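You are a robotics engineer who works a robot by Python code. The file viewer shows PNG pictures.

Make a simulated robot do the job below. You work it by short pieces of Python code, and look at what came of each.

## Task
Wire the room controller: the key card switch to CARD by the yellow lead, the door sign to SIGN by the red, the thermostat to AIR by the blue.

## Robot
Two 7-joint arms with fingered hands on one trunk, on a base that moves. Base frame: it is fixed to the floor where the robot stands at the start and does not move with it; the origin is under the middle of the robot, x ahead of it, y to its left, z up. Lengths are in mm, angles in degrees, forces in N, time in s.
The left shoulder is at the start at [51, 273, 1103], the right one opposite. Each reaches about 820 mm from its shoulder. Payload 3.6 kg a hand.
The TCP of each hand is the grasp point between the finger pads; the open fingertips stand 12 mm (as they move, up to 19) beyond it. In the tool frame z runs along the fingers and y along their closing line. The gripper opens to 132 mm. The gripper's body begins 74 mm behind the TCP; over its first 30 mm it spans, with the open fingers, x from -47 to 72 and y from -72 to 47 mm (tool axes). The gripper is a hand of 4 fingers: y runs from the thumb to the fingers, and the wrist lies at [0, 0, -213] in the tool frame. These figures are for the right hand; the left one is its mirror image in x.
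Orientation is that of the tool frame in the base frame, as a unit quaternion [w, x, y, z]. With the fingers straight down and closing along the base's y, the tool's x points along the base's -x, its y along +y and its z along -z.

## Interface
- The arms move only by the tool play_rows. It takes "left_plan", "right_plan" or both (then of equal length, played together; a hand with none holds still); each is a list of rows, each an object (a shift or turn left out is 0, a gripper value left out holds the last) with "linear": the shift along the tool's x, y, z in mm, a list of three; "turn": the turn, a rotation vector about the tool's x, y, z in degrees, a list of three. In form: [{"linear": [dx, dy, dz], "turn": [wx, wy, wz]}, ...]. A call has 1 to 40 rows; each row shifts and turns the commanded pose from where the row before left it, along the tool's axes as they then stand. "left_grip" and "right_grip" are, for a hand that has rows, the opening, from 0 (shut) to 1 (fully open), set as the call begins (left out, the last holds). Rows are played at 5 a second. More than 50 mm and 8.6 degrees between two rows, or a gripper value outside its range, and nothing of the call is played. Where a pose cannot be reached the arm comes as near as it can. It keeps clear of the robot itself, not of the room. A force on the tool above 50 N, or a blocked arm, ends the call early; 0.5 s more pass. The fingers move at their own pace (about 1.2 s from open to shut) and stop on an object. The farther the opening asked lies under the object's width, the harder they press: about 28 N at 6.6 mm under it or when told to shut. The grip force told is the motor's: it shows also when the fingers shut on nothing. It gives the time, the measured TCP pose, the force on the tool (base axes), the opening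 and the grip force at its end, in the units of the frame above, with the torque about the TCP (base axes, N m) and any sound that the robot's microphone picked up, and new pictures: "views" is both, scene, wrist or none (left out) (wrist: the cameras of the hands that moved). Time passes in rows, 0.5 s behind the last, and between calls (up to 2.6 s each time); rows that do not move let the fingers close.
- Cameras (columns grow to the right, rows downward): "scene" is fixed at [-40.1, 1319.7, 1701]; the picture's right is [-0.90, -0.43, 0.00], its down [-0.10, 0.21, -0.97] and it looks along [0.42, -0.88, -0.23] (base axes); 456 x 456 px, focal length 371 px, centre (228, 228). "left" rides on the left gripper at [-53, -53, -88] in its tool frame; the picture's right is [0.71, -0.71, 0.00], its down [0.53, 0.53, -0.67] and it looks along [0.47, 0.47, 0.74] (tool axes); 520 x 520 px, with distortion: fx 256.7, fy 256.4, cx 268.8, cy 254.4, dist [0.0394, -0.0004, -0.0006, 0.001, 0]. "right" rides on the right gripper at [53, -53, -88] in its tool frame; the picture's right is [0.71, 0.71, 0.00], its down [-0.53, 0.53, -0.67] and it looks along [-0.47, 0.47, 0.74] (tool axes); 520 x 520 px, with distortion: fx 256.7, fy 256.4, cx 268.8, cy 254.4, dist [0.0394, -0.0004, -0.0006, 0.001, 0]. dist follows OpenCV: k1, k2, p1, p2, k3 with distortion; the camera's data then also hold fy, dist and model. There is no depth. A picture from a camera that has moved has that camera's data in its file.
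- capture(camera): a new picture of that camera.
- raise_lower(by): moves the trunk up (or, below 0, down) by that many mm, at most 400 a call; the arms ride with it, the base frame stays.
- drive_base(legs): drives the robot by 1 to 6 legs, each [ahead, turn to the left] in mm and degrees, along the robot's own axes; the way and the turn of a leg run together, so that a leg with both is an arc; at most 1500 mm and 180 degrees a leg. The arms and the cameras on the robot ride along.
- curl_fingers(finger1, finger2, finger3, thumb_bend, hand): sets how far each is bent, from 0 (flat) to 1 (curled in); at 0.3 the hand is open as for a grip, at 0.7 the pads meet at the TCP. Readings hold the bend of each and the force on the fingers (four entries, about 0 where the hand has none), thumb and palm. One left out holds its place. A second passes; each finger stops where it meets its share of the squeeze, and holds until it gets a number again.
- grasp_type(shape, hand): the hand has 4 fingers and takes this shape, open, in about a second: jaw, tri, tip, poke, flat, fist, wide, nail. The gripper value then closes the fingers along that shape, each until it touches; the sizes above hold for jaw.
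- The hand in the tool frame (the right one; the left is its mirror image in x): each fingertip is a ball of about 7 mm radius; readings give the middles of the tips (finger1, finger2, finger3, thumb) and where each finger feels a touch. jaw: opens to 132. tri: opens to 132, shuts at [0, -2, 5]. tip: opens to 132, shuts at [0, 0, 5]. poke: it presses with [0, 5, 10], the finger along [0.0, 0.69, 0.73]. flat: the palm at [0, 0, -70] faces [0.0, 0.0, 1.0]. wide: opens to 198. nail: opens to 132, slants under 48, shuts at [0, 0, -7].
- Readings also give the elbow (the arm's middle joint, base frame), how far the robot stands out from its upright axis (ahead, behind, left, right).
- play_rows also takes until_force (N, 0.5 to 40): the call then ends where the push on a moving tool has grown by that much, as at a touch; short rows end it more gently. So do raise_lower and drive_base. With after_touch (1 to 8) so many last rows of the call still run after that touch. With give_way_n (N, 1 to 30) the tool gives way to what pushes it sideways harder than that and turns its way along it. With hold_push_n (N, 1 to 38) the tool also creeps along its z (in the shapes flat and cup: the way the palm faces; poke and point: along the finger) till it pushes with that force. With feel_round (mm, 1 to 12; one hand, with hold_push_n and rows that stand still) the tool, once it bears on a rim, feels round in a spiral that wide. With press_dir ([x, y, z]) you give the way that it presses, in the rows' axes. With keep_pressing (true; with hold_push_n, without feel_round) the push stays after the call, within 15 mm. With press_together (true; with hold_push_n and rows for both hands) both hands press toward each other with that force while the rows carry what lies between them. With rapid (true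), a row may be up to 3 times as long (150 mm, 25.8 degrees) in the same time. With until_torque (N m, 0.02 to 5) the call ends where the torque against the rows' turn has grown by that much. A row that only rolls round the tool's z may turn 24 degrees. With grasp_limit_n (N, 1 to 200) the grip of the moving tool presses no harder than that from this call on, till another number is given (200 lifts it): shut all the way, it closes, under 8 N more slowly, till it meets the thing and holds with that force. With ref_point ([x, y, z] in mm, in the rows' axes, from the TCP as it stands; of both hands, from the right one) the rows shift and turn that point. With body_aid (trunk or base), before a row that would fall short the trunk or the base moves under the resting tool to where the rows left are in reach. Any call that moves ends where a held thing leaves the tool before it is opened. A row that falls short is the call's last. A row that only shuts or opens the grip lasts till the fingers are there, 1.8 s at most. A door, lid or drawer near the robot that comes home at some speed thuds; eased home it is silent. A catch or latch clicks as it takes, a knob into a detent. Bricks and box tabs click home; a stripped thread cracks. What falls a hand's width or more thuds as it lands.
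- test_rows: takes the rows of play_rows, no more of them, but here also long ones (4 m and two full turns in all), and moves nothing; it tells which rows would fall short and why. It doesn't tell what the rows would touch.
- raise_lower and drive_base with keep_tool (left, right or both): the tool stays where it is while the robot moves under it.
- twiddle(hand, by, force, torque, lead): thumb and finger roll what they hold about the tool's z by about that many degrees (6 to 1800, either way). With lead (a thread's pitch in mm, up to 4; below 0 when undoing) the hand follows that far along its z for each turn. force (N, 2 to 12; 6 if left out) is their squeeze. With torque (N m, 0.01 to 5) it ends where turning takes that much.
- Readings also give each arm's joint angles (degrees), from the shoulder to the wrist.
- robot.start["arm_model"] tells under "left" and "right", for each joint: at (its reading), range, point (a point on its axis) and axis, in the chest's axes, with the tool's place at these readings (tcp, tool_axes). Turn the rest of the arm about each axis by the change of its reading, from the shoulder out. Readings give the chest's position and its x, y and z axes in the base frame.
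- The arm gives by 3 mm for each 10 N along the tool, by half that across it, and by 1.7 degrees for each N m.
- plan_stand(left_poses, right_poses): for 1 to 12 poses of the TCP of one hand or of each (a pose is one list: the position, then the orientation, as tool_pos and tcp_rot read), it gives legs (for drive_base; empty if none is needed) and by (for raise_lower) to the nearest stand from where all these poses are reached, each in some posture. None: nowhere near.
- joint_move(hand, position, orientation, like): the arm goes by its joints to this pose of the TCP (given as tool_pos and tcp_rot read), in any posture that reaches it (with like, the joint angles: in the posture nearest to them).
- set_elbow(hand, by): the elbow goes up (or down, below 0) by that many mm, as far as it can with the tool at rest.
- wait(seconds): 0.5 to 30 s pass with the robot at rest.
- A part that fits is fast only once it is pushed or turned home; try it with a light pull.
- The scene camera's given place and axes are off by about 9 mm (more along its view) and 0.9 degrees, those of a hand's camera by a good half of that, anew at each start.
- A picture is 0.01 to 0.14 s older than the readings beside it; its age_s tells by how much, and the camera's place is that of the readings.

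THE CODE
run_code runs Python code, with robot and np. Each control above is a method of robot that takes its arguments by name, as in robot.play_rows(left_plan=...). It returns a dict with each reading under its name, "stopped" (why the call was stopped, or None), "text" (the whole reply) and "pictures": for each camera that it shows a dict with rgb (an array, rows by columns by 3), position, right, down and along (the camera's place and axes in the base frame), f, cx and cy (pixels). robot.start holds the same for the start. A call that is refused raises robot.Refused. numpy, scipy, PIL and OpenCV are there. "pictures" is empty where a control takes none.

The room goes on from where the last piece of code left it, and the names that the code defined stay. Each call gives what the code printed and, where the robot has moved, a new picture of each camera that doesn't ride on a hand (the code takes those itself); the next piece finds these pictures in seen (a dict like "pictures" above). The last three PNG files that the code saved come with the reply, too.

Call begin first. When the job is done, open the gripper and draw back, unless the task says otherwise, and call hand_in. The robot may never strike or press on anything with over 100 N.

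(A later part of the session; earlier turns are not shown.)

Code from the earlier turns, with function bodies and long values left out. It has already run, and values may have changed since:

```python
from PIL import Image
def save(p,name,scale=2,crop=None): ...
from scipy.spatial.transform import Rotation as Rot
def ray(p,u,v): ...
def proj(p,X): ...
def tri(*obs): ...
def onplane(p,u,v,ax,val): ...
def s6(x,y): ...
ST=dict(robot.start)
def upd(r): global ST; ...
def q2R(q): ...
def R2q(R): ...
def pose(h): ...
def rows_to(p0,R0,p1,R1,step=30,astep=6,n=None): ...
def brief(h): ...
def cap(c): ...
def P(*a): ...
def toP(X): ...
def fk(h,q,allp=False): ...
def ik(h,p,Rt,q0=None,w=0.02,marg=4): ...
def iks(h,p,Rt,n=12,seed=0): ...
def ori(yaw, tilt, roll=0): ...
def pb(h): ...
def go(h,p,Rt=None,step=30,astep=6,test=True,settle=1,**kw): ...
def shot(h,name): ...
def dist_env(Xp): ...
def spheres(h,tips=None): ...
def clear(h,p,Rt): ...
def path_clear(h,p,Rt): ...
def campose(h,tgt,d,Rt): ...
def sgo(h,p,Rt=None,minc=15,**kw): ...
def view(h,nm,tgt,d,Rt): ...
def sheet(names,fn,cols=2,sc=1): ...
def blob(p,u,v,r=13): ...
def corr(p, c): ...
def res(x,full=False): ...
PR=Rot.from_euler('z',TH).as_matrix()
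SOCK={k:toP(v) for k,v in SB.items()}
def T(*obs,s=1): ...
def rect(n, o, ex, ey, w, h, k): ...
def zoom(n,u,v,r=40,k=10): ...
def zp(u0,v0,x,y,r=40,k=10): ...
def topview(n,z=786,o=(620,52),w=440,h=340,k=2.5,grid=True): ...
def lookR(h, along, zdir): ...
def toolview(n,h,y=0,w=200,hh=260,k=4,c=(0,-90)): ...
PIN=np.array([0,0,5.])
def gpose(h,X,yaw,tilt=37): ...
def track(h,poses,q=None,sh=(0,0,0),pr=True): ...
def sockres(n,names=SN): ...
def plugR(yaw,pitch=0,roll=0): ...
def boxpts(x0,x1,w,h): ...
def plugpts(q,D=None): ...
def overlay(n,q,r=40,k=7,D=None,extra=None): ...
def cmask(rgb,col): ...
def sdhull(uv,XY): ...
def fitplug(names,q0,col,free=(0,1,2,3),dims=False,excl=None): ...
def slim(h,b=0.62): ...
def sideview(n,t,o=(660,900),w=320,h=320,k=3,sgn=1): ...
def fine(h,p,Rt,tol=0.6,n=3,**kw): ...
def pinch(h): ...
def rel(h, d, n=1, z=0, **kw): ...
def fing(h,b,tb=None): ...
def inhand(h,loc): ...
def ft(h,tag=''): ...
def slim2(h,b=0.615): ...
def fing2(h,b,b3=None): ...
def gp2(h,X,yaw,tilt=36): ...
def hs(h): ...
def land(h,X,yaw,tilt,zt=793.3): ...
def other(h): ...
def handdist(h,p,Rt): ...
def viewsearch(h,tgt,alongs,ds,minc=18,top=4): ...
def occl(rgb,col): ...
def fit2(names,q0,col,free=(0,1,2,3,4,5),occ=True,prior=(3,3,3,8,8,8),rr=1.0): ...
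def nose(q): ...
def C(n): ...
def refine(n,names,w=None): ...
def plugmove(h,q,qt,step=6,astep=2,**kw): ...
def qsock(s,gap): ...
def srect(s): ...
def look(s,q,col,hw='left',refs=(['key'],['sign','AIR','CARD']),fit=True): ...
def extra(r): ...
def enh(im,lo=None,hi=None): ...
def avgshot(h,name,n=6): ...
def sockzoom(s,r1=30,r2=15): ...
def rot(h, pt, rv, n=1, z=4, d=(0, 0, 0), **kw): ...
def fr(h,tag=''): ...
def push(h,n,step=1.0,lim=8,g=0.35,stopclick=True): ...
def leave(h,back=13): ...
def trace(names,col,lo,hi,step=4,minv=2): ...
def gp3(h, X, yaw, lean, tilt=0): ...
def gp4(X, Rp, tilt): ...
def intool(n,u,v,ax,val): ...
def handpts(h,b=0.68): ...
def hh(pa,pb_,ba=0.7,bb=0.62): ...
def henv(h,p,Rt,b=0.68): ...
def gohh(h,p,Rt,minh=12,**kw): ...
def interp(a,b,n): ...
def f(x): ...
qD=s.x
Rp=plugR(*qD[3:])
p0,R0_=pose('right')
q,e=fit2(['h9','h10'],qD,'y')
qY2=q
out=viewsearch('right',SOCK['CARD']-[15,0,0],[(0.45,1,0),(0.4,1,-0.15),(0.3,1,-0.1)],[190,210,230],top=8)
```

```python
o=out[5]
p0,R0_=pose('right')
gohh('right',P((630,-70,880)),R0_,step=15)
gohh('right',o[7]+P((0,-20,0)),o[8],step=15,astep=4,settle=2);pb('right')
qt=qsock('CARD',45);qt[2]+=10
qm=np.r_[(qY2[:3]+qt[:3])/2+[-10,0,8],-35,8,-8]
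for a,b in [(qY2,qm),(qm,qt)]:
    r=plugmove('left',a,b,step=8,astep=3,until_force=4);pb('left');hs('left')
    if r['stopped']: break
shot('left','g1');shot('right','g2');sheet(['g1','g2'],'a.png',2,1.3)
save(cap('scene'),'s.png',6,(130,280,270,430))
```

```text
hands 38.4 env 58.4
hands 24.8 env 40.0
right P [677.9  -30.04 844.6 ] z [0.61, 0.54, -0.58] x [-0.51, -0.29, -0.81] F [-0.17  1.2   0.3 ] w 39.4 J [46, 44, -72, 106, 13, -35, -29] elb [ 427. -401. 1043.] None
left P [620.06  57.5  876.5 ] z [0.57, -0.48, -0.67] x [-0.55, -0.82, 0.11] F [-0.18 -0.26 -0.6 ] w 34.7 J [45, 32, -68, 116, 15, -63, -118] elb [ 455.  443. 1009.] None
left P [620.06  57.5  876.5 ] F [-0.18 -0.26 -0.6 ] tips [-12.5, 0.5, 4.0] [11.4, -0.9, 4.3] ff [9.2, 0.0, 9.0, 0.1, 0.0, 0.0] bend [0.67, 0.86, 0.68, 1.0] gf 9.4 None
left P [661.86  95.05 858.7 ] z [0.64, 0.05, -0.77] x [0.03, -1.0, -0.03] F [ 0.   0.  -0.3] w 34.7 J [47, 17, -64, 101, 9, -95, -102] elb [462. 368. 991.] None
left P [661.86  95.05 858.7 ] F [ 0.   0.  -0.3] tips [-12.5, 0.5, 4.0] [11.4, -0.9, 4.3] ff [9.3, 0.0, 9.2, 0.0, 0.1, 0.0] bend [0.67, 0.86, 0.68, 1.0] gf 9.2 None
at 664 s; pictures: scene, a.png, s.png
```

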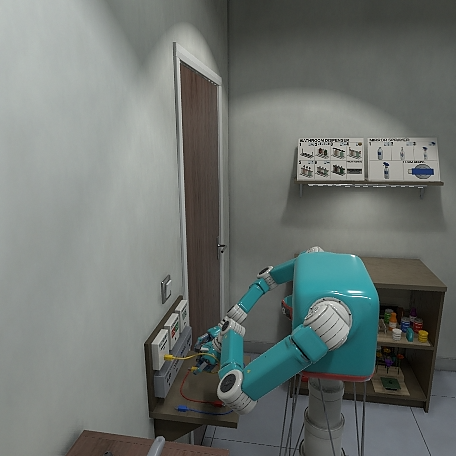

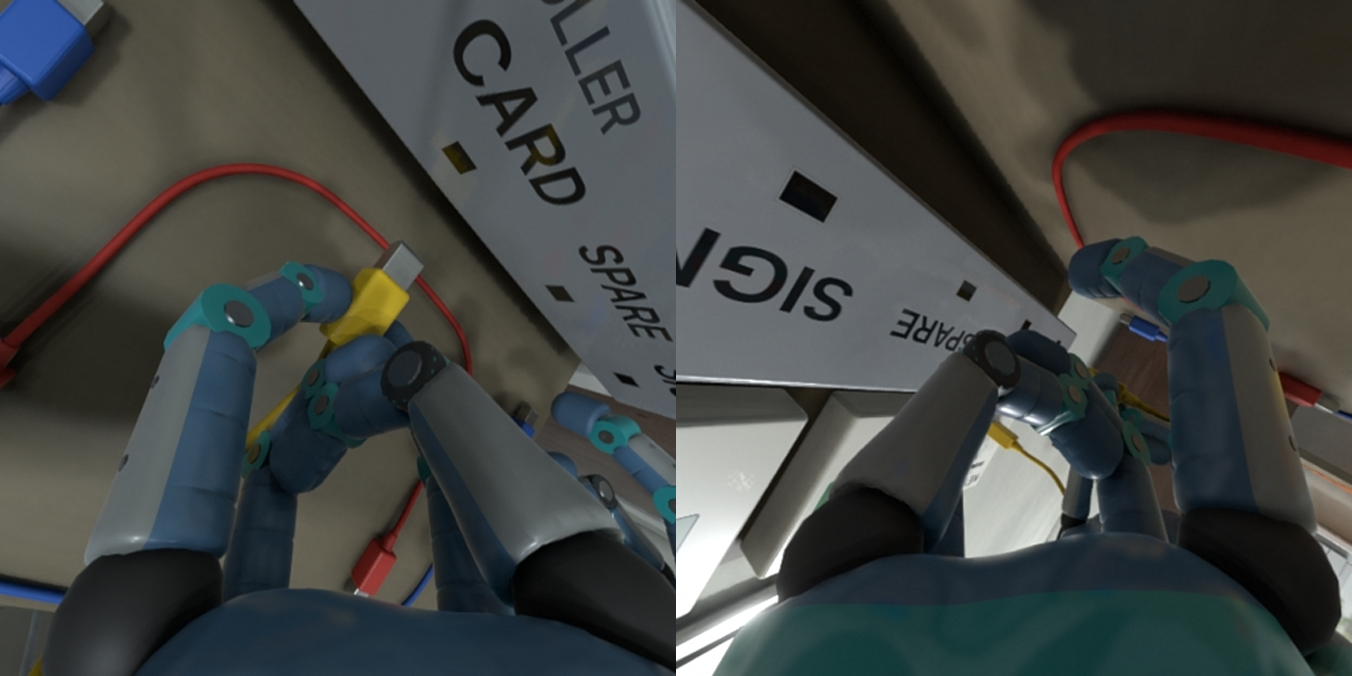

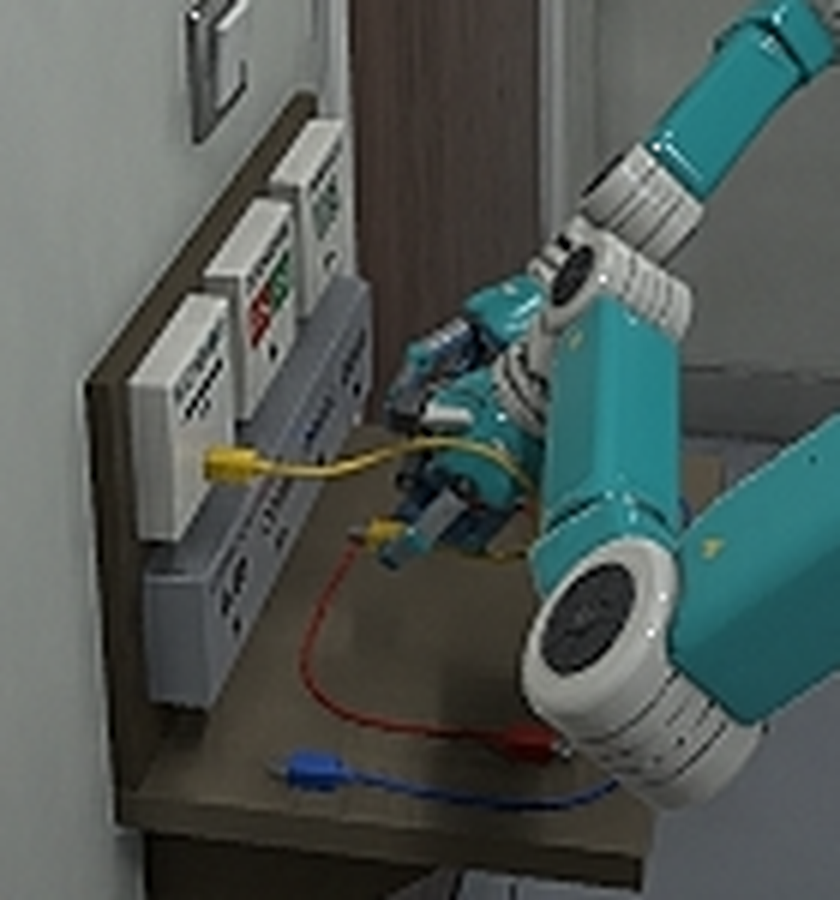

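```python
def aimpose(h,tgt,px=(265,165),base=None,shift=(0,0,0)):
    p0,R0_=pose(h) if base is None else base
    sx=53 if h=='right' else -53
    cl=np.array([sx,-53,-88.]);cp=p0+R0_@cl+P(shift)
    if h=='right': ax=np.array([[0.71,0.71,0],[-0.53,0.53,-0.67],[-0.47,0.47,0.74]])
    else: ax=np.array([[0.71,-0.71,0],[0.53,0.53,-0.67],[0.47,0.47,0.74]])
    d=R0_@(ax.T@np.array([(px[0]-268.8)/257,(px[1]-254.4)/257,1]));d/=np.linalg.norm(d)
    w=P(tgt)-cp;w/=np.linalg.norm(w)
    c=np.cross(d,w);D=Rot.from_rotvec(c/np.linalg.norm(c)*np.arccos(d@w)).as_matrix()
    R1=D@R0_;return cp-R1@cl,R1
for px in [(265,165),(290,180),(240,170)]:
    A=aimpose('right',SOCK['CARD']-[25,0,0],px,shift=(5,15,0));print(toP(A[0]),henv('right',*A),hh(A,gp2('left',SOCK['CARD']-[15,0,0],0,40),0.6,0.62),ik('right',*A))
A=aimpose('right',SOCK['CARD']-[25,0,0],(265,175),shift=(5,15,0))
gohh('right',*A,step=10,astep=3,settle=2);pb('right')
upd(robot.set_elbow(hand='left',by=80));pb('left')
q=look('CARD',qt,'y','left',refs=(['CARD','SPARE'],['SIGN','SPARE','CARD']));sheet(['g1','g2'],'a.png',2,1.3)
```

```text
[654.5  -10.37 876.86] 45.33811801313698 46.492580747557156 (array([ 42.03,  47.66, -70.97, 103.46,  11.2 ,  -6.83, -30.79]), np.float64(0.0071730161693287055))
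[666.66 -13.36 876.93] 45.35131746477475 47.81623217812592 (array([ 37.92,  45.22, -65.62, 104.22,   8.94, -13.41, -29.59]), np.float64(0.006084089211274371))
[646.64  -7.51 869.65] 45.80873442785821 45.07855033452636 (array([ 48.19,  48.94, -78.09, 103.19,  13.06,  -5.6 , -30.73]), np.float64(0.008579853715016312))
hands 43.1 env 40.8
right P [655.41  -9.17 872.7 ] z [0.5, 0.78, -0.37] x [-0.38, -0.18, -0.91] F [-0.43 -0.4   0.3 ] w 39.5 J [42, 47, -71, 104, 11, -10, -31] elb [ 412. -418. 1038.] None
left P [661.84  94.64 858.9 ] z [0.64, 0.05, -0.77] x [0.03, -1.0, -0.03] F [ 0.14 -0.25  0.9 ] w 34.7 J [63, 22, -81, 102, 24, -90, -84] elb [ 511.  369. 1069.] None
g1 dv [-0.37  1.21 -0.18 -0.2  -0.04  0.12] res [-0.  -0.   0.   0.1] area [np.float64(0.93), np.float64(0.93)]
Traceback (most recent call last):
  File "code110", line 17, in <module>
    q=look('CARD',qt,'y','left',refs=(['CARD','SPARE'],['SIGN','SPARE','CARD']));sheet(['g1','g2'],'a.png',2,1.3)
  File "code52", line 5, in look
    if rf: refine(n,rf)
           ~~~~~~^^^^^^
  File "code49", line 12, in refine
    r=int(max(8,np.abs(cs-[u,v]).max()+6));a,b,ar=blob(PIC[n],u,v,r)
                                                  ~~~~^^^^^^^^^^^^^^
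  File "code16", line 24, in blob
    dark=np.percentile(W[cv-6:cv+7,cu-6:cu+7],30);bg=np.percentile(w,65)
IndexError: index -1 is out of bounds for axis 0 with size 0
at 667 s; pictures: scene
```

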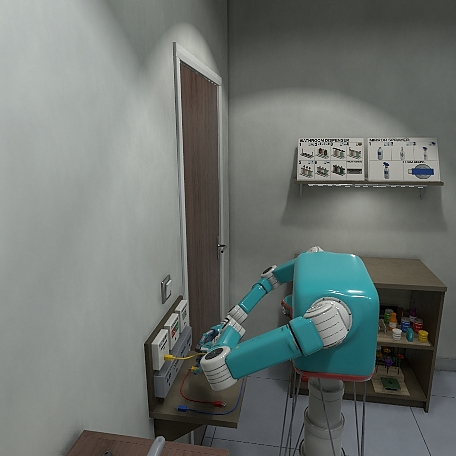

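```python
q=look('CARD',qt,'y','left',refs=(['CARD','SPARE'],['SPARE','CARD','sign']));sheet(['g1','g2'],'a.png',2,1.3)
```

```text
g1 dv [-0.37  1.21 -0.18 -0.2  -0.04  0.11] res [-0.  -0.   0.   0.1] area [np.float64(0.93), np.float64(0.93)]
g2 dv [ 0.2  -0.03  0.45 -0.01  0.05 -0.03] res [ 0. -0. -0.  0.  0. -0.] area [np.float64(0.93), np.float64(0.85), np.float64(1.02)]
plug [667.08  95.52 856.65  -3.21  -6.45   0.  ] 0.11 nose-sock [-46.07  -1.05   7.24]
at 667 s; pictures: b.png, a.png
```

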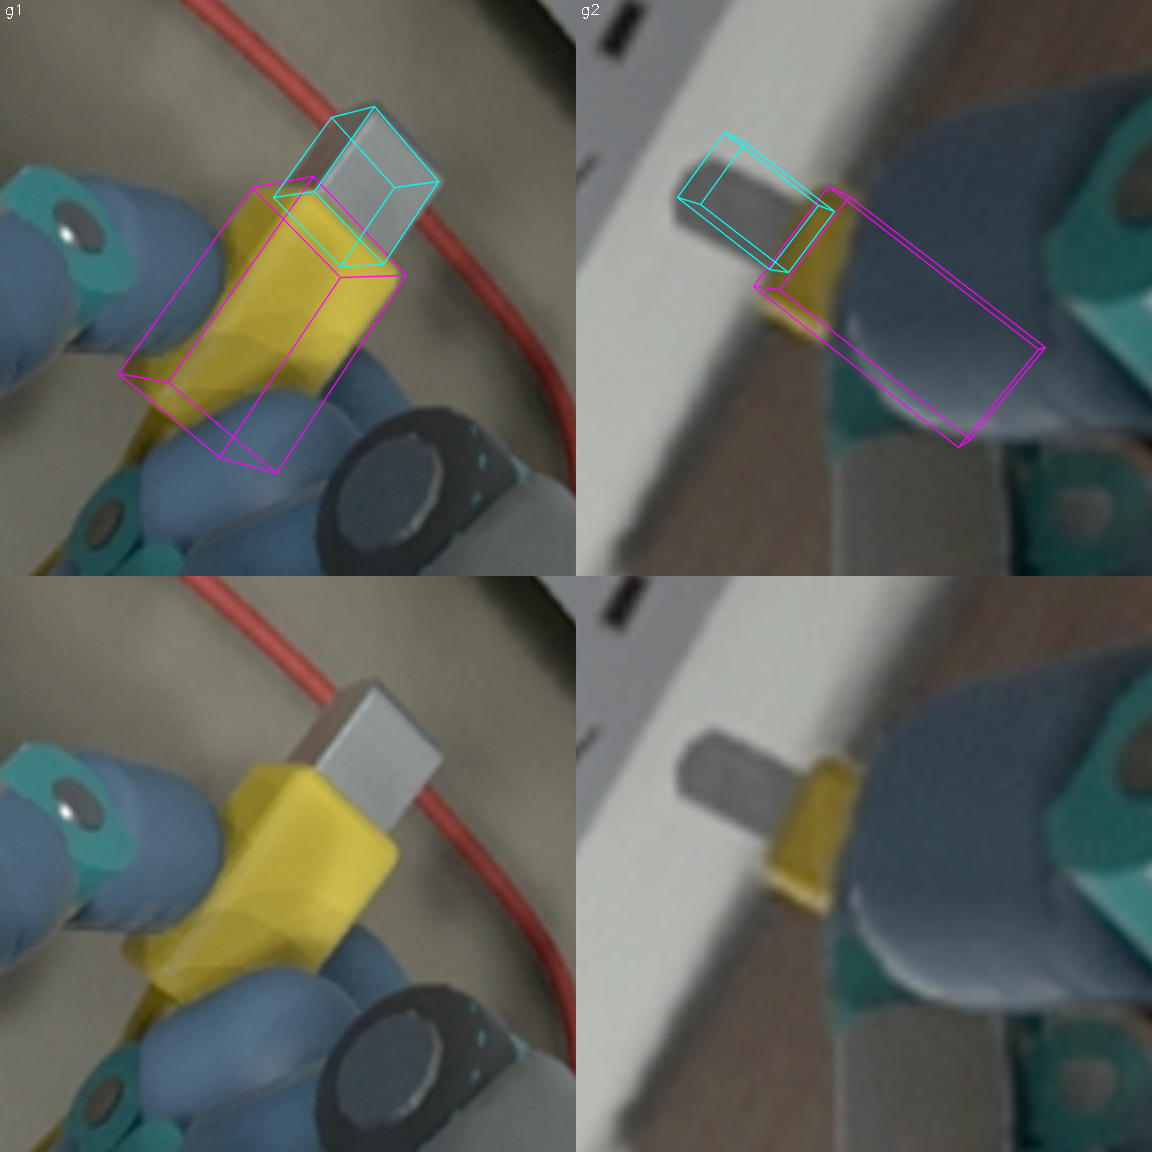

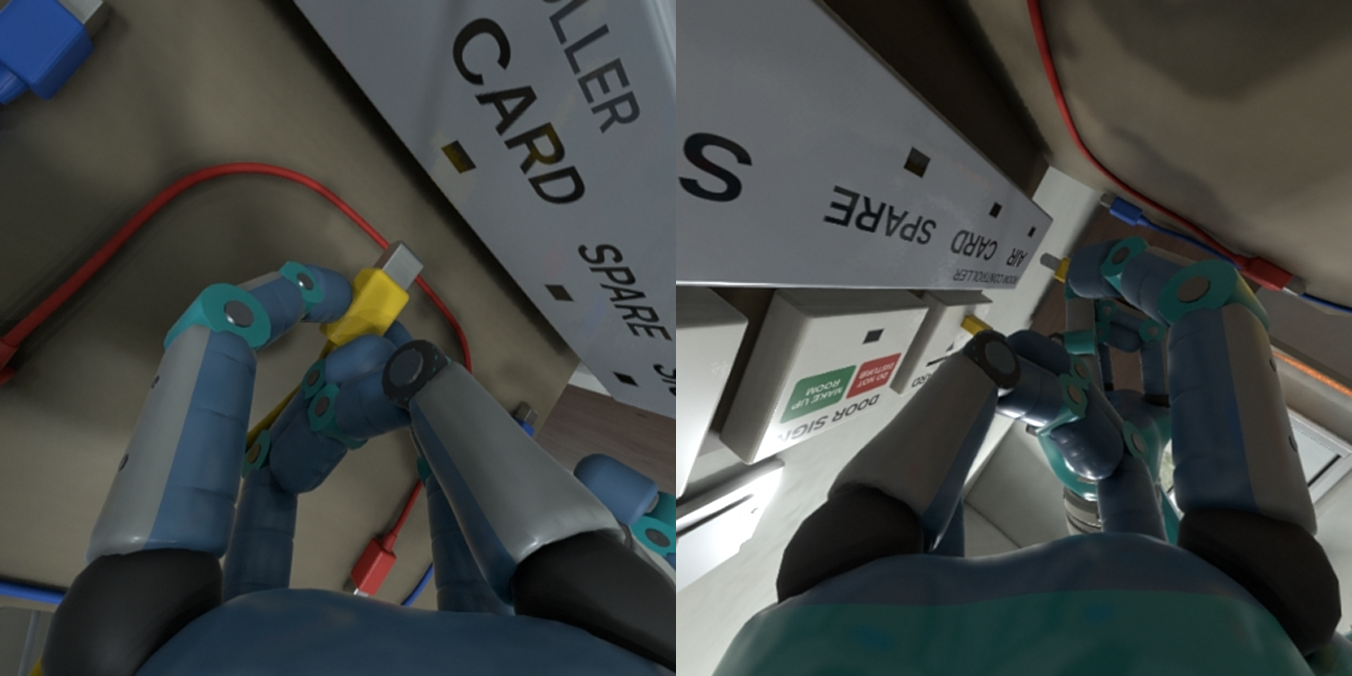

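```python
q0=np.r_[667.0,95.5,858.5,-2.5,3,0]
qt=qsock('CARD',12)
r=plugmove('left',q0,qt,step=5,astep=1.5,until_force=3);pb('left');hs('left')
q=look('CARD',qt,'y','left',refs=(['CARD','SPARE'],['SPARE','CARD','sign']))
save(cap('scene'),'s.png',6,(130,280,270,430))
```

```text
left P [695.77  94.6  848.3 ] z [0.6, 0.07, -0.8] x [0.07, -1.0, -0.03] F [ 0.1  -0.03 -0.9 ] w 35.1 J [64, 21, -79, 92, 28, -84, -87] elb [ 512.  360. 1070.] None
left P [695.77  94.6  848.3 ] F [ 0.1  -0.03 -0.9 ] tips [-12.5, 0.5, 4.0] [11.4, -0.9, 4.3] ff [9.2, 0.1, 9.1, 0.1, 0.0, 0.0] bend [0.67, 0.86, 0.68, 1.0] gf 8.4 None
g1 dv [-0.22  0.12  0.39  0.   -0.09  0.01] res [ 0.  0. -0. -0.] area [np.float64(0.93), np.float64(0.92)]
g2 dv [ 0.13  0.03  0.3  -0.01  0.09  0.01] res [-0.  0.  0.  0.  0. -0.] area [np.float64(0.91), np.float64(0.88), np.float64(1.02)]
plug [700.5   94.91 843.81   3.95   0.22   0.  ] 0.12 nose-sock [-12.51   1.52  -2.64]
at 670 s; pictures: scene, b.png, s.png
```

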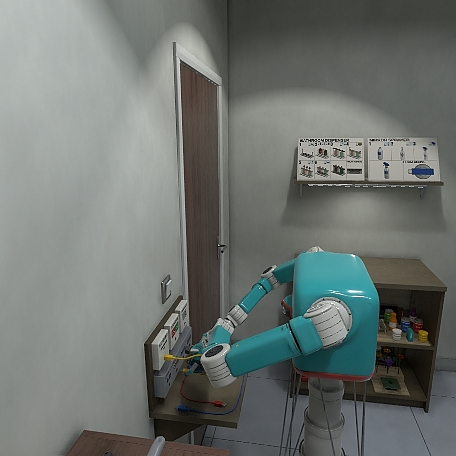

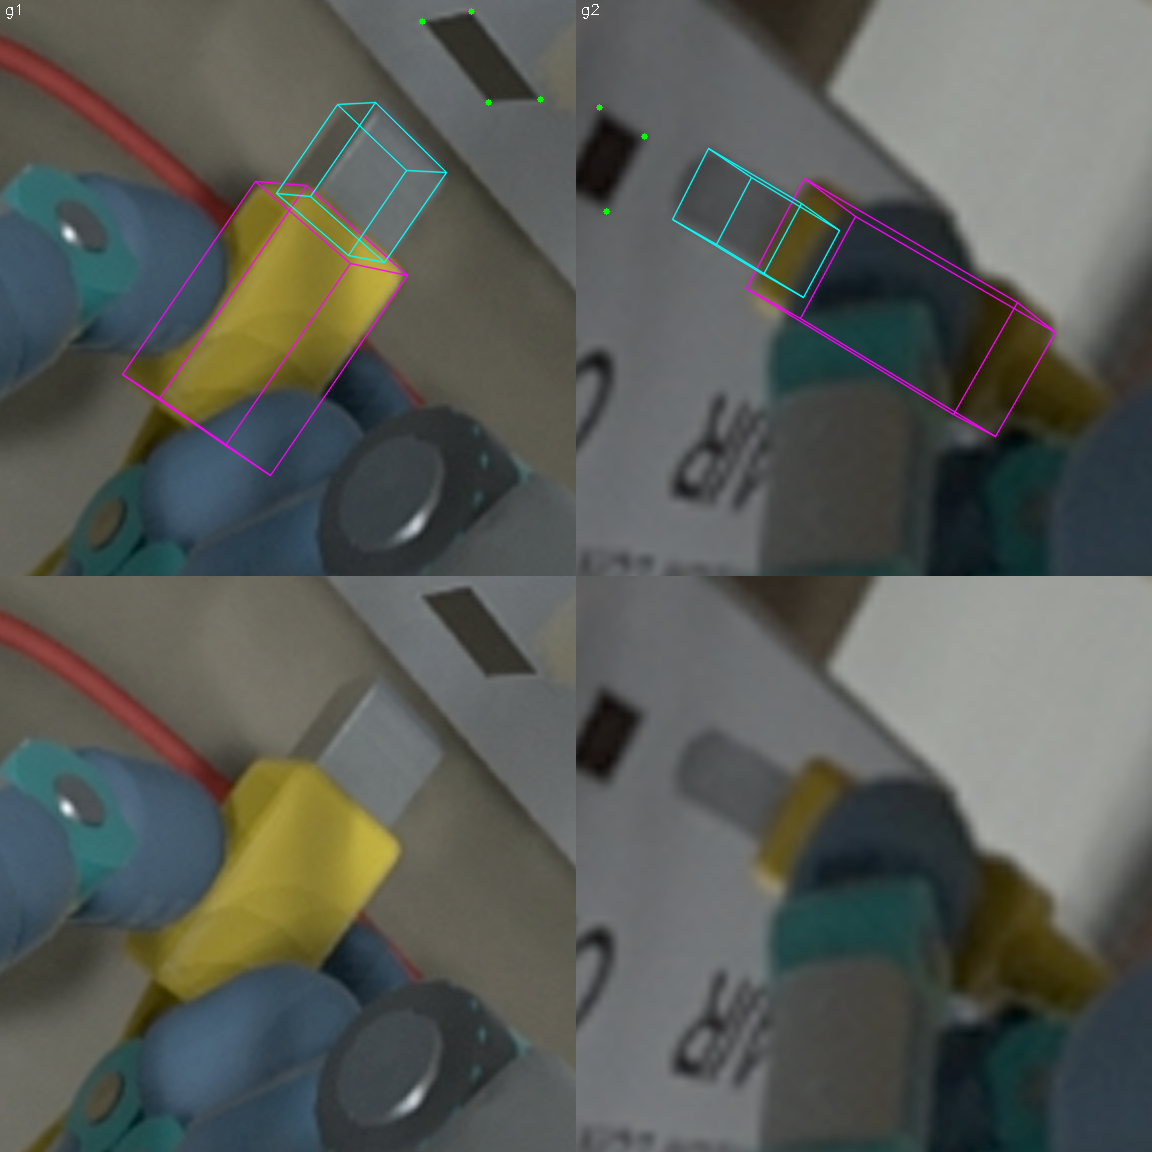

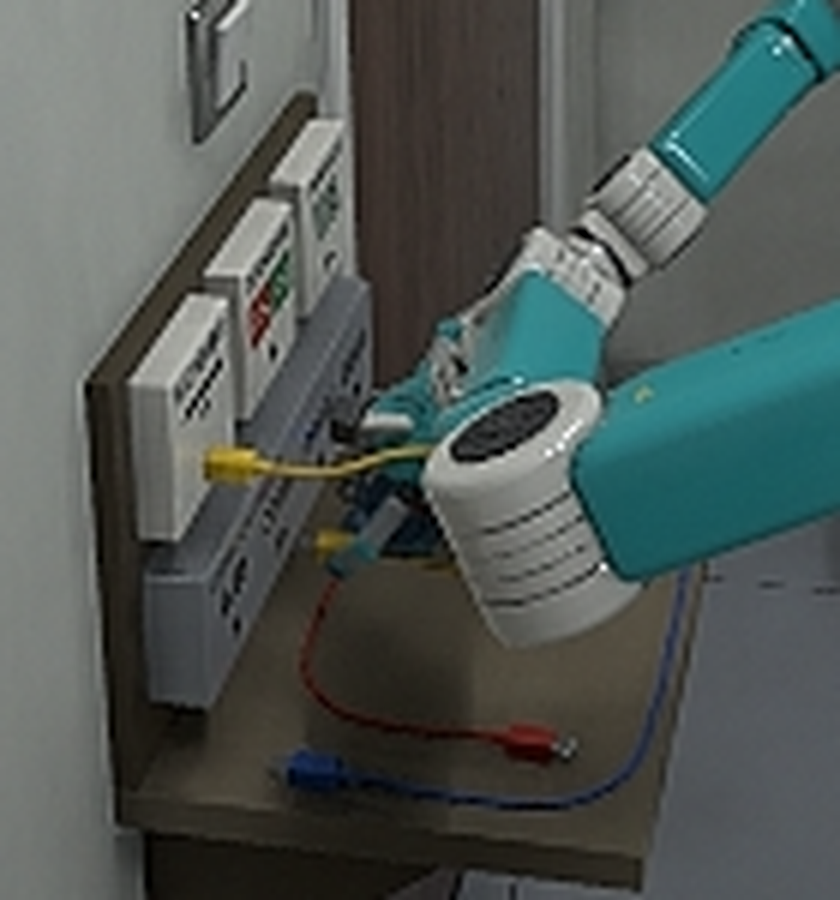

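```python
q0=np.r_[700.5,94.8,843.9,3.9,2.5,1.5]
Rt=PR.T@pose('left')[1];print(Rt[:,0])
q0[5]=np.degrees(np.arcsin(-Rt[2,0]))
print(q0)
qt=qsock('CARD',4)
r=plugmove('left',q0,qt,step=3,astep=1.5,until_force=3);pb('left');hs('left')
q=look('CARD',qt,'y','left',refs=(['CARD','SPARE'],['SPARE','CARD','sign']))
```

```text
[ 0.07 -1.   -0.03]
[700.5   94.8  843.9    3.9    2.5    1.86]
left P [704.57  96.22 851.  ] z [0.57, 0.0, -0.82] x [0.0, -1.0, -0.0] F [ 0.18  0.26 -0.1 ] w 35.1 J [64, 23, -77, 92, 31, -79, -92] elb [ 515.  373. 1077.] None
left P [704.57  96.22 851.  ] F [ 0.18  0.26 -0.1 ] tips [-12.5, 0.5, 4.0] [11.4, -0.9, 4.3] ff [9.3, 0.1, 9.1, 0.0, 0.0, 0.1] bend [0.67, 0.86, 0.68, 1.0] gf 9.4 None
g1 dv [ 0.38  0.72  0.54 -0.09 -0.16  0.38] res [ 0.1 -0.  -0.1  0. ] area [np.float64(1.24), np.float64(0.92)]
g2 dv [ 0.2  -1.4   1.19 -0.34 -0.05 -0.1 ] res [ 0.1 -0.2 -1.8  1.4  0.2 -0. ] area [np.float64(0.9), np.float64(1.84), np.float64(1.02)]
plug [710.08  95.78 846.85  -0.54  -2.23   0.  ] 0.14 nose-sock [-2.89  0.39 -0.69]
at 671 s; pictures: scene, b.png
```

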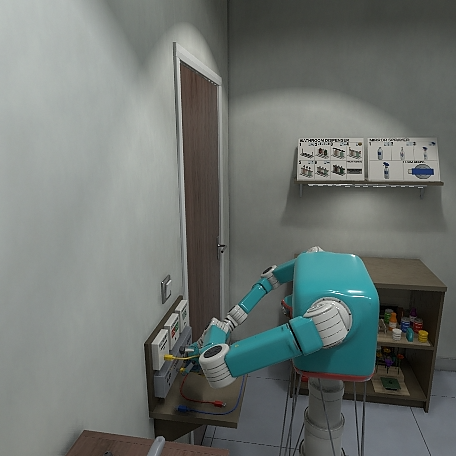

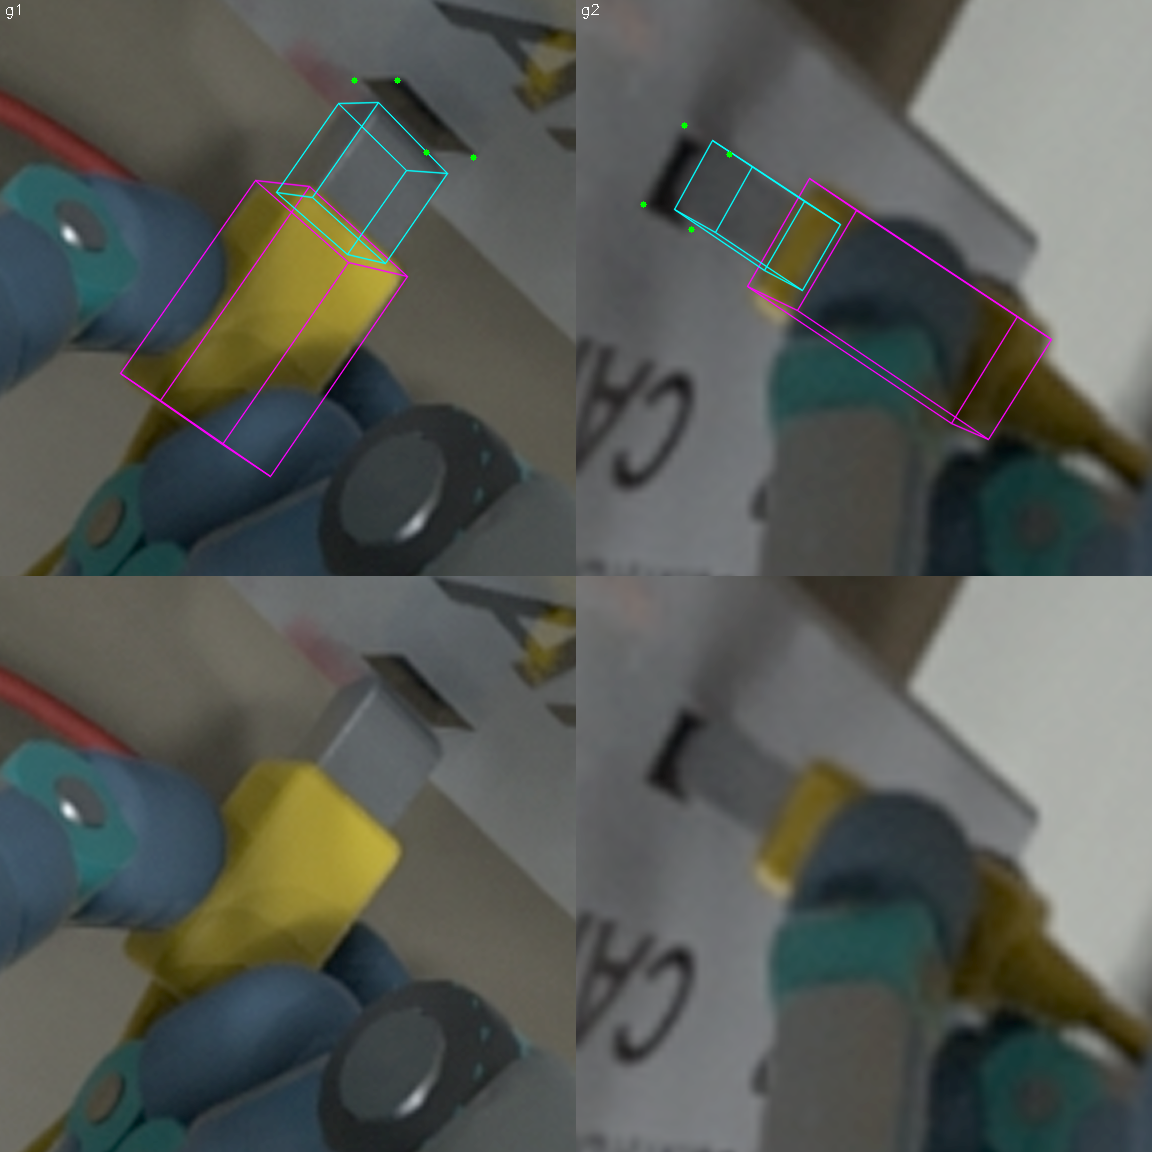

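```python
rel('left',(1.5,-0.5,0.2),1,3)
r=push('left',12,1.0,7)
```

```text
0 [706.    94.35 851.4 ] F [-0.15 -0.24 -0.17] [9.2, 0.1, 9.1, 0.0] -12.5 11.4 [] None
1 [708.1   95.82 851.  ] F [ 0.24  0.34 -0.17] [9.5, 0.0, 9.0, 0.0] -12.5 11.4 [] None
2 [708.64  94.1  850.7 ] F [-0.31  0.41  0.04] [9.5, 0.0, 8.9, 0.0] -12.5 11.4 [] None
3 [709.5   96.35 850.1 ] F [-2.12  0.93  0.15] [9.8, 0.1, 9.2, 0.1] -12.5 11.9 [] None
4 [710.09  96.6  850.4 ] F [-2.89  0.94  0.02] [9.9, 0.0, 9.4, 0.0] -12.5 11.9 [] None
5 [710.06  95.05 852.5 ] F [-3.23  0.18 -0.3 ] [9.5, 0.0, 9.8, 0.0] -12.5 11.9 [] None
6 [710.54  94.91 852.3 ] F [-3.8   0.29 -0.28] [9.8, 0.0, 9.7, 0.1] -12.5 11.9 [] None
7 [711.84  94.74 849.3 ] F [-4.59  0.22 -0.11] [10.1, 0.1, 9.9, 0.0] -12.5 11.9 [] None
8 [712.26  94.72 849.6 ] F [-5.51  0.72  0.04] [10.2, 0.1, 9.8, 0.0] -12.5 11.9 [] None
9 [714.84  95.02 851.7 ] F [-4.25 -0.68 -0.61] [9.5, 0.0, 10.1, 0.0] -12.5 11.9 [] None
10 [715.26  94.68 851.2 ] F [-5.34  0.1  -0.06] [9.9, 0.0, 10.1, 0.0] -12.5 11.9 [] None
11 [715.27  96.87 850.7 ] F [-6.8   0.15 -0.42] [10.3, 0.0, 10.3, 0.0] -12.5 11.9 [] None
at 686 s; pictures: scene
```

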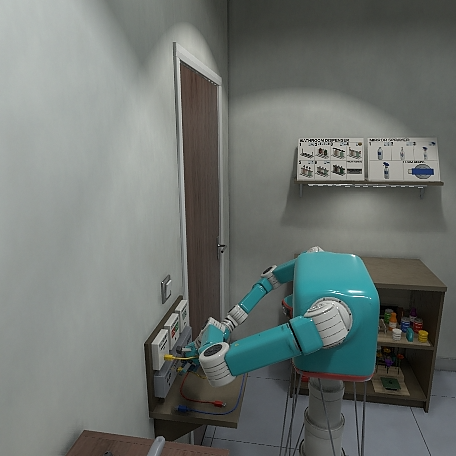

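```python
q=look('CARD',qsock('CARD',-6),'y','left',refs=(['SPARE'],['SPARE','sign']))
```

```text
g1 dv [ 0.3  -0.04 -0.13  0.    0.06 -0.01] res [ 0. -0.] area [np.float64(0.84)]
g2 dv [-0.56 -0.25  0.03  0.1  -0.02 -0.04] res [-0.  0.  0. -0.] area [np.float64(0.93), np.float64(1.02)]
plug [718.92  95.9  847.14  -0.6   -0.74   0.  ] 0.13 nose-sock [5.96 0.48 0.26]
at 686 s; pictures: b.png
```

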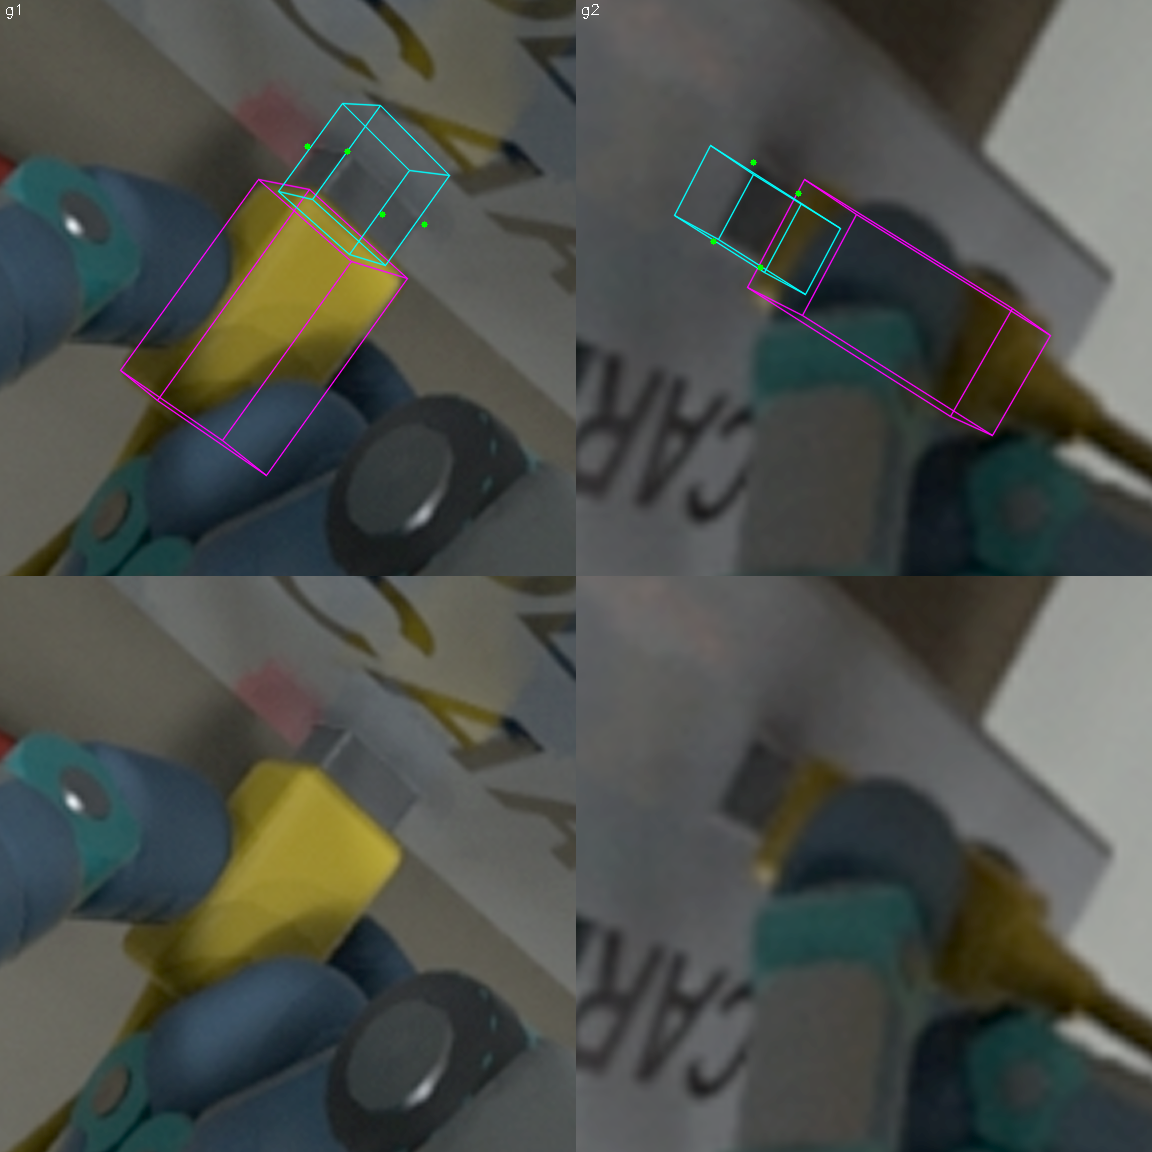

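```python
r=push('left',3,1.0,8.3)
def unload(h):
    for i in range(8):
        F=toP(ST[h+'_mean force'])
        if abs(F[0])<1.2: break
        rel(h,(np.clip(F[0]/1.6,-3,3),np.clip(F[1]*.4,-.5,.5),np.clip(F[2]*.4,-.5,.5)),1,4);fr(h)
unload('left')
fing2('left',0.62);hs('left')
q=look('CARD',qsock('CARD',-7),'y','left',refs=(['SPARE'],['SPARE','sign']))
print(inhand('left',PIN))
```

```text
0 [715.78  96.82 850.7 ] F [-7.45  0.83 -0.36] [10.4, 0.1, 10.2, 0.0] -12.5 11.9 [] None
1 [716.99  94.91 850.9 ] F [-9.01  0.64 -0.39] [10.5, 0.1, 10.4, 0.0] -12.5 11.9 [] None
 [716.54  95.15 850.8 ] F [-4.28 -0.26 -0.44] T [ 0.    0.01 -0.01] [9.5, 0.0, 10.2, 0.1] [] None
 [714.73  95.36 849.8 ] F [-0.22 -0.55  0.6 ] T [ 0.01  0.02 -0.02] [9.3, 0.0, 9.6, 0.0] [] None
left P [714.45  95.13 849.9 ] F [ 0.07 -0.85  0.1 ] tips [-21.2, 0.2, 4.9] [20.9, 0.3, 4.8] ff [0.1, 0.1, 0.1, 0.0, 0.0, 0.0] bend [0.62, 0.86, 0.62, 1.0] gf 0.1 None
g1 dv [ 0.24  0.92 -0.24 -0.14  0.06  0.05] res [0. 0.] area [np.float64(0.84)]
g2 dv [ 0.19 -0.55 -0.13  0.1   0.01  0.06] res [ 0. -0. -0. -0.] area [np.float64(0.94), np.float64(1.02)]
plug [719.59  96.37 847.01   0.69   2.74   0.  ] 0.13 nose-sock [6.61 1.53 1.67]
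[717.29  95.16 845.78]
at 692 s; pictures: scene, b.png
```

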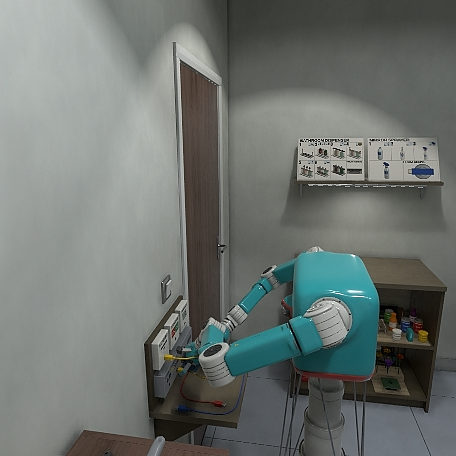

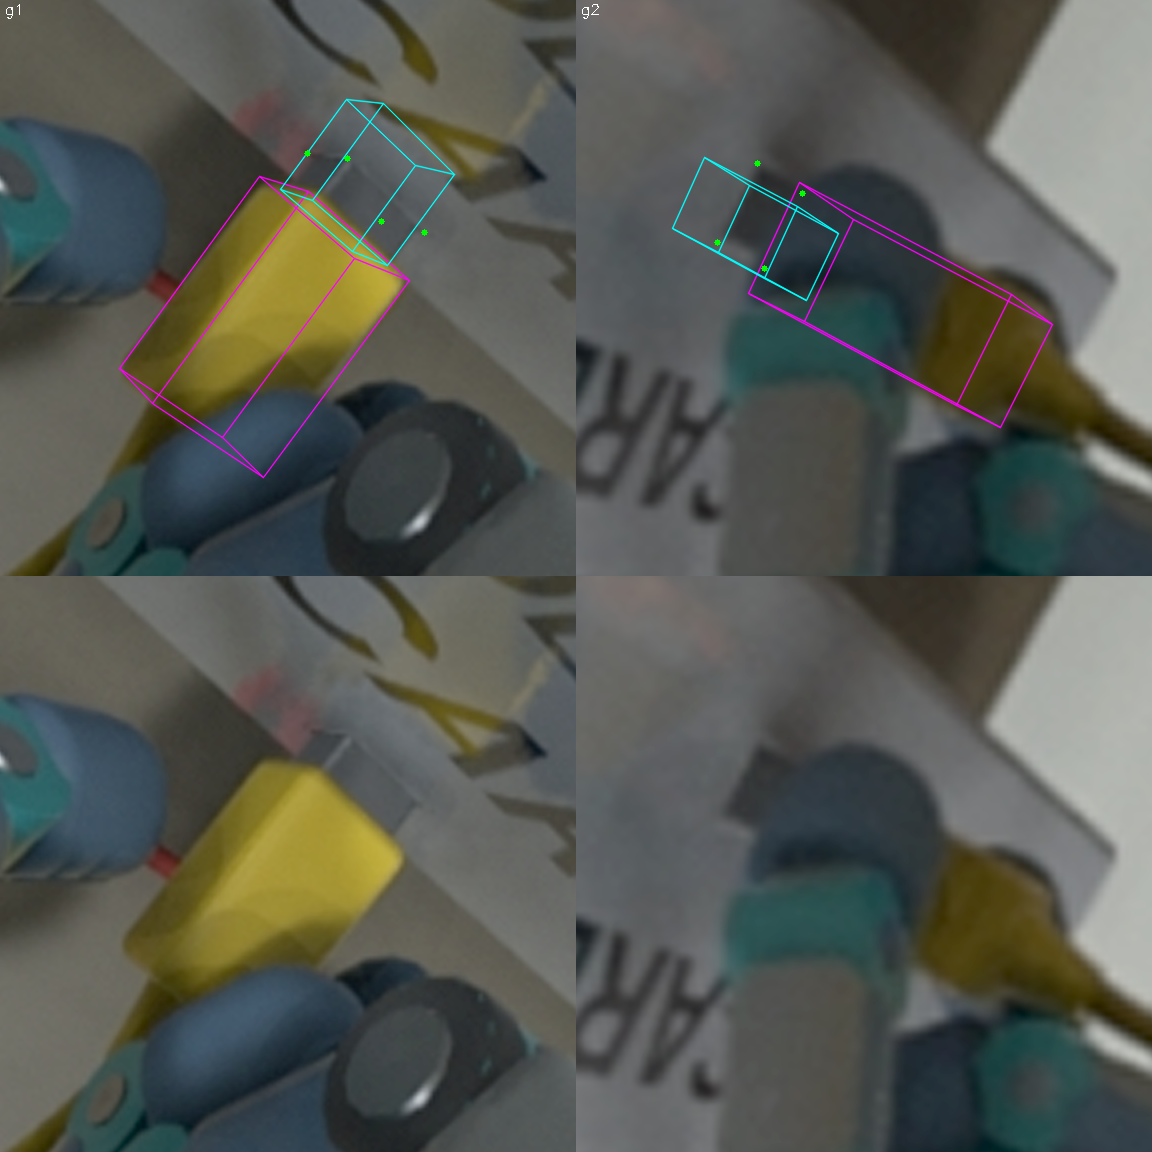

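```python
def behind(h,s,dt=0,dz=0):
    c=inhand(h,PIN);tg=SOCK[s]+[-41.5,dt,dz]
    rel(h,tg-c,4,3);print(inhand(h,PIN));fr(h)
    fing2(h,0.69);hs(h)
behind('left','CARD',0.2,0)
r=push('left',14,1.3,19,g=0.2)
```

```text
[697.99  95.75 846.98]
 [695.16  95.72 851.1 ] F [-0.08  0.14 -0.04] T [-0.02  0.01  0.01] [0.0, 0.0, 0.1, 0.1] [] None
left P [695.13  95.62 851.  ] F [-0.14  0.25  0.4 ] tips [-8.9, -0.6, 6.6] [9.2, -0.1, 5.6] ff [1.4, 0.0, 0.8, 0.1, 0.0, 0.0] bend [0.69, 0.87, 0.68, 1.0] gf 1.3 None
0 [695.46  95.32 851.5 ] F [-0.55  0.29 -0.27] [2.5, 0.1, 2.0, 0.1] -8.0 8.3 [] None
1 [696.37  95.58 851.4 ] F [-3.37 -0.09  0.04] [0.5, 0.1, 4.0, 0.0] -10.4 8.2 [] None
2 [696.82  95.34 851.  ] F [-3.46 -0.1   0.07] [0.9, 0.0, 3.5, 0.0] -9.5 8.2 [] None
3 [697.6   96.26 850.9 ] F [-3.56 -0.89 -0.08] [2.2, 0.1, 3.2, 0.0] -9.7 9.0 [] None
4 [697.84  95.98 850.7 ] F [-5.48  0.07  0.14] [4.0, 0.0, 4.8, 0.0] -8.7 9.0 [] None
5 [697.97  95.73 850.9 ] F [-5.4   0.37  0.14] [5.0, 0.0, 4.8, 0.0] -8.7 9.0 [] None
6 [699.39  95.95 850.3 ] F [-7.39  0.37 -0.2 ] [5.7, 0.0, 5.1, 0.0] -8.7 9.0 [] None
7 [698.45  94.14 852.  ] F [-9.73  0.72  0.01] [4.9, 0.1, 8.4, 0.0] -10.3 7.9 [] None
8 [698.56  94.52 851.6 ] F [-10.71   0.37  -0.23] [6.0, 0.0, 8.3, 0.0] -8.8 9.0 [] None
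9 [701.76  95.89 850.2 ] F [-9.31 -0.08  0.26] [5.8, 0.1, 7.5, 0.1] -8.8 9.0 [] None
10 [703.12  94.45 851.8 ] F [-8.96 -0.42 -0.03] [5.4, 0.1, 7.3, 0.0] -8.8 9.0 ['heard: snap'] None
at 710 s; pictures: scene
```

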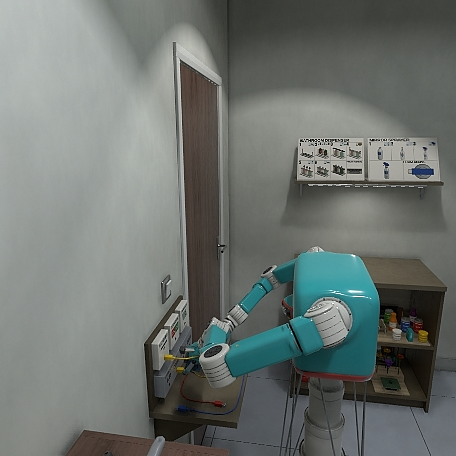

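```python
r=push('left',9,1.3,16.5,g=0.2,stopclick=False)
q=look('CARD',qsock('CARD',-12),'y','left',refs=(['SPARE'],['SPARE','sign']))
```

```text
0 [702.99  95.43 852.5 ] F [-9.81 -0.   -0.03] [6.3, 0.0, 7.1, 0.0] -8.8 9.0 [] None
1 [704.05  96.58 851.2 ] F [-11.24  -0.45  -0.03] [7.9, 0.0, 6.8, 0.0] -10.3 9.6 [] None
2 [704.    95.34 849.7 ] F [-13.49  -0.2    0.09] [9.1, 0.0, 9.6, 0.0] -8.9 7.8 [] None
3 [704.03  95.44 849.7 ] F [-16.17  -0.11  -0.57] [9.4, 0.0, 9.9, 0.1] -8.9 7.8 [] None
4 [704.74  95.02 850.9 ] F [-16.69   1.61  -1.1 ] [12.3, 0.0, 7.4, 0.0] -9.7 10.4 [] None
g1 dv [ 0.08  0.51 -0.1  -0.08  0.02  0.04] res [0. 0.] area [np.float64(0.91)]
g2 dv [ 0.19 -0.72 -0.36  0.12  0.02  0.03] res [ 0. -0.  0.  0.] area [np.float64(0.92), np.float64(1.03)]
plug [724.9   95.24 846.81  -0.12  -1.75   0.  ] 0.12 nose-sock [11.93  0.03 -0.52]
at 717 s; pictures: scene, b.png
```

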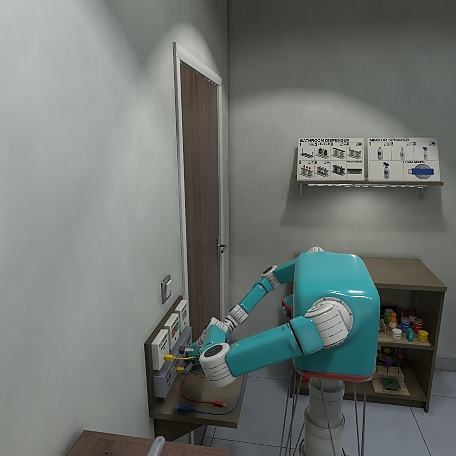

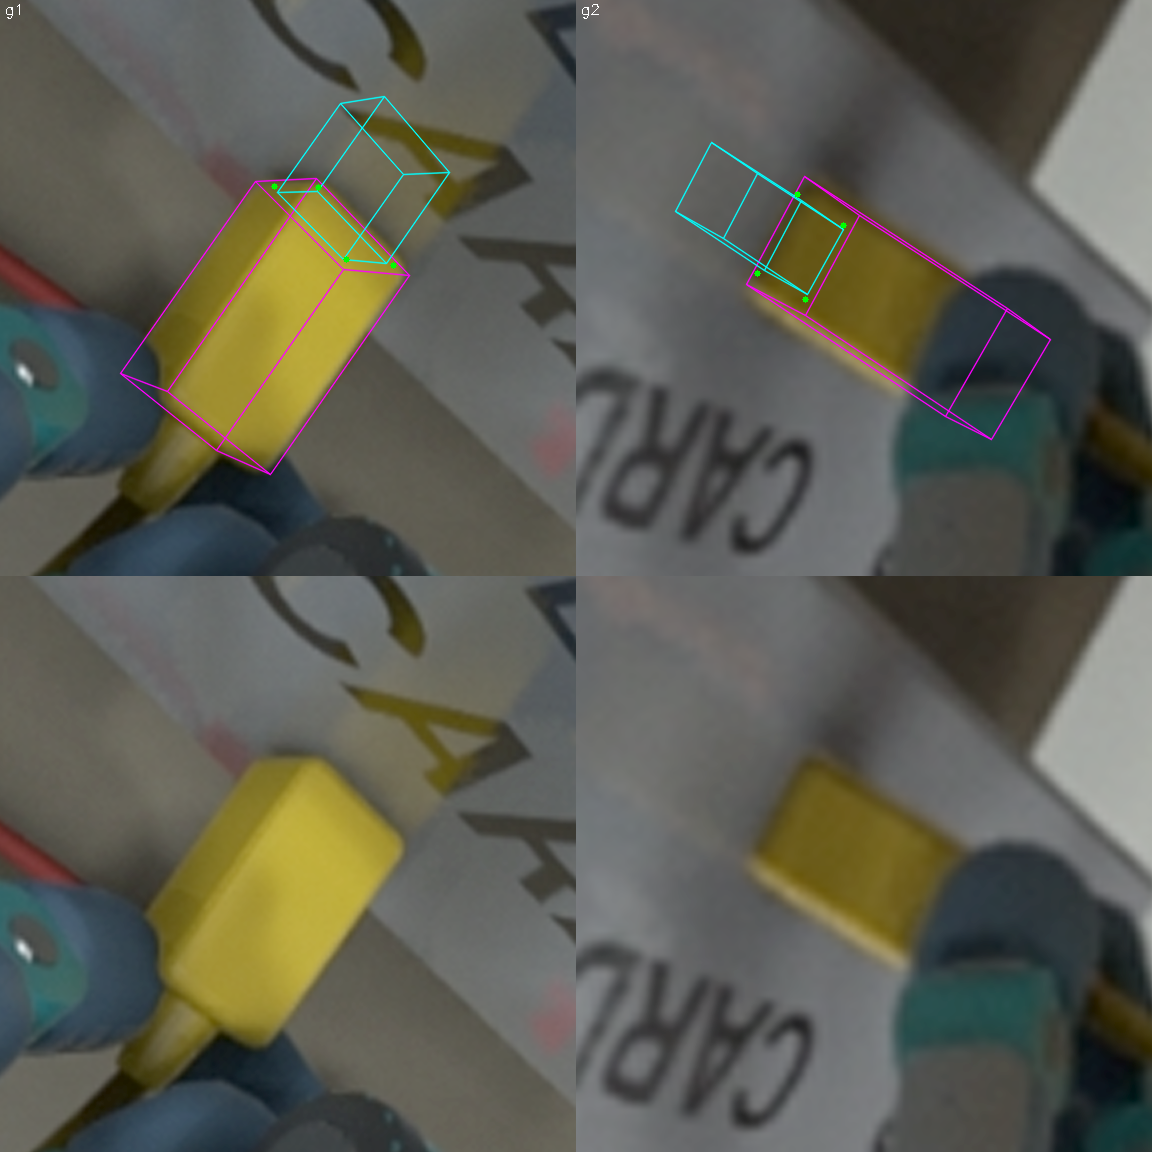

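```python
leave('left')
p0,R0_=pose('right');A=aimpose('right',(620,130,900),(260,150),shift=(-20,-50,30));gohh('right',*A,step=15,settle=2)
shot('left','g1');shot('right','g2');sheet(['g1','g2'],'a.png',2,1.3)
save(cap('scene'),'s.png',6,(130,280,270,430));pb('left')
```

```text
[700.87  95.31 851.3 ] F [-0.67 -1.34 -0.35] T [-0.02 -0.05 -0.03] [1.0, 0.0, 1.1, 0.1] [] stopped in row 6 (left hand): the held thing left the tool; the commanded pose is now the measured one
 [692.42  95.26 877.3 ] F [-0.07 -0.21  0.  ] T [-0.02  0.05  0.01] [0.0, 0.0, 0.0, 0.0] [] None
hands 48.7 env 44.3
left P [692.42  95.26 877.1 ] z [0.57, 0.0, -0.82] x [0.0, -1.0, -0.0] F [ 0.33 -1.03  0.1 ] w 39.5 J [66, 25, -76, 97, 33, -84, -91] elb [ 518.  378. 1088.] None
at 723 s; pictures: scene, a.png, s.png
```

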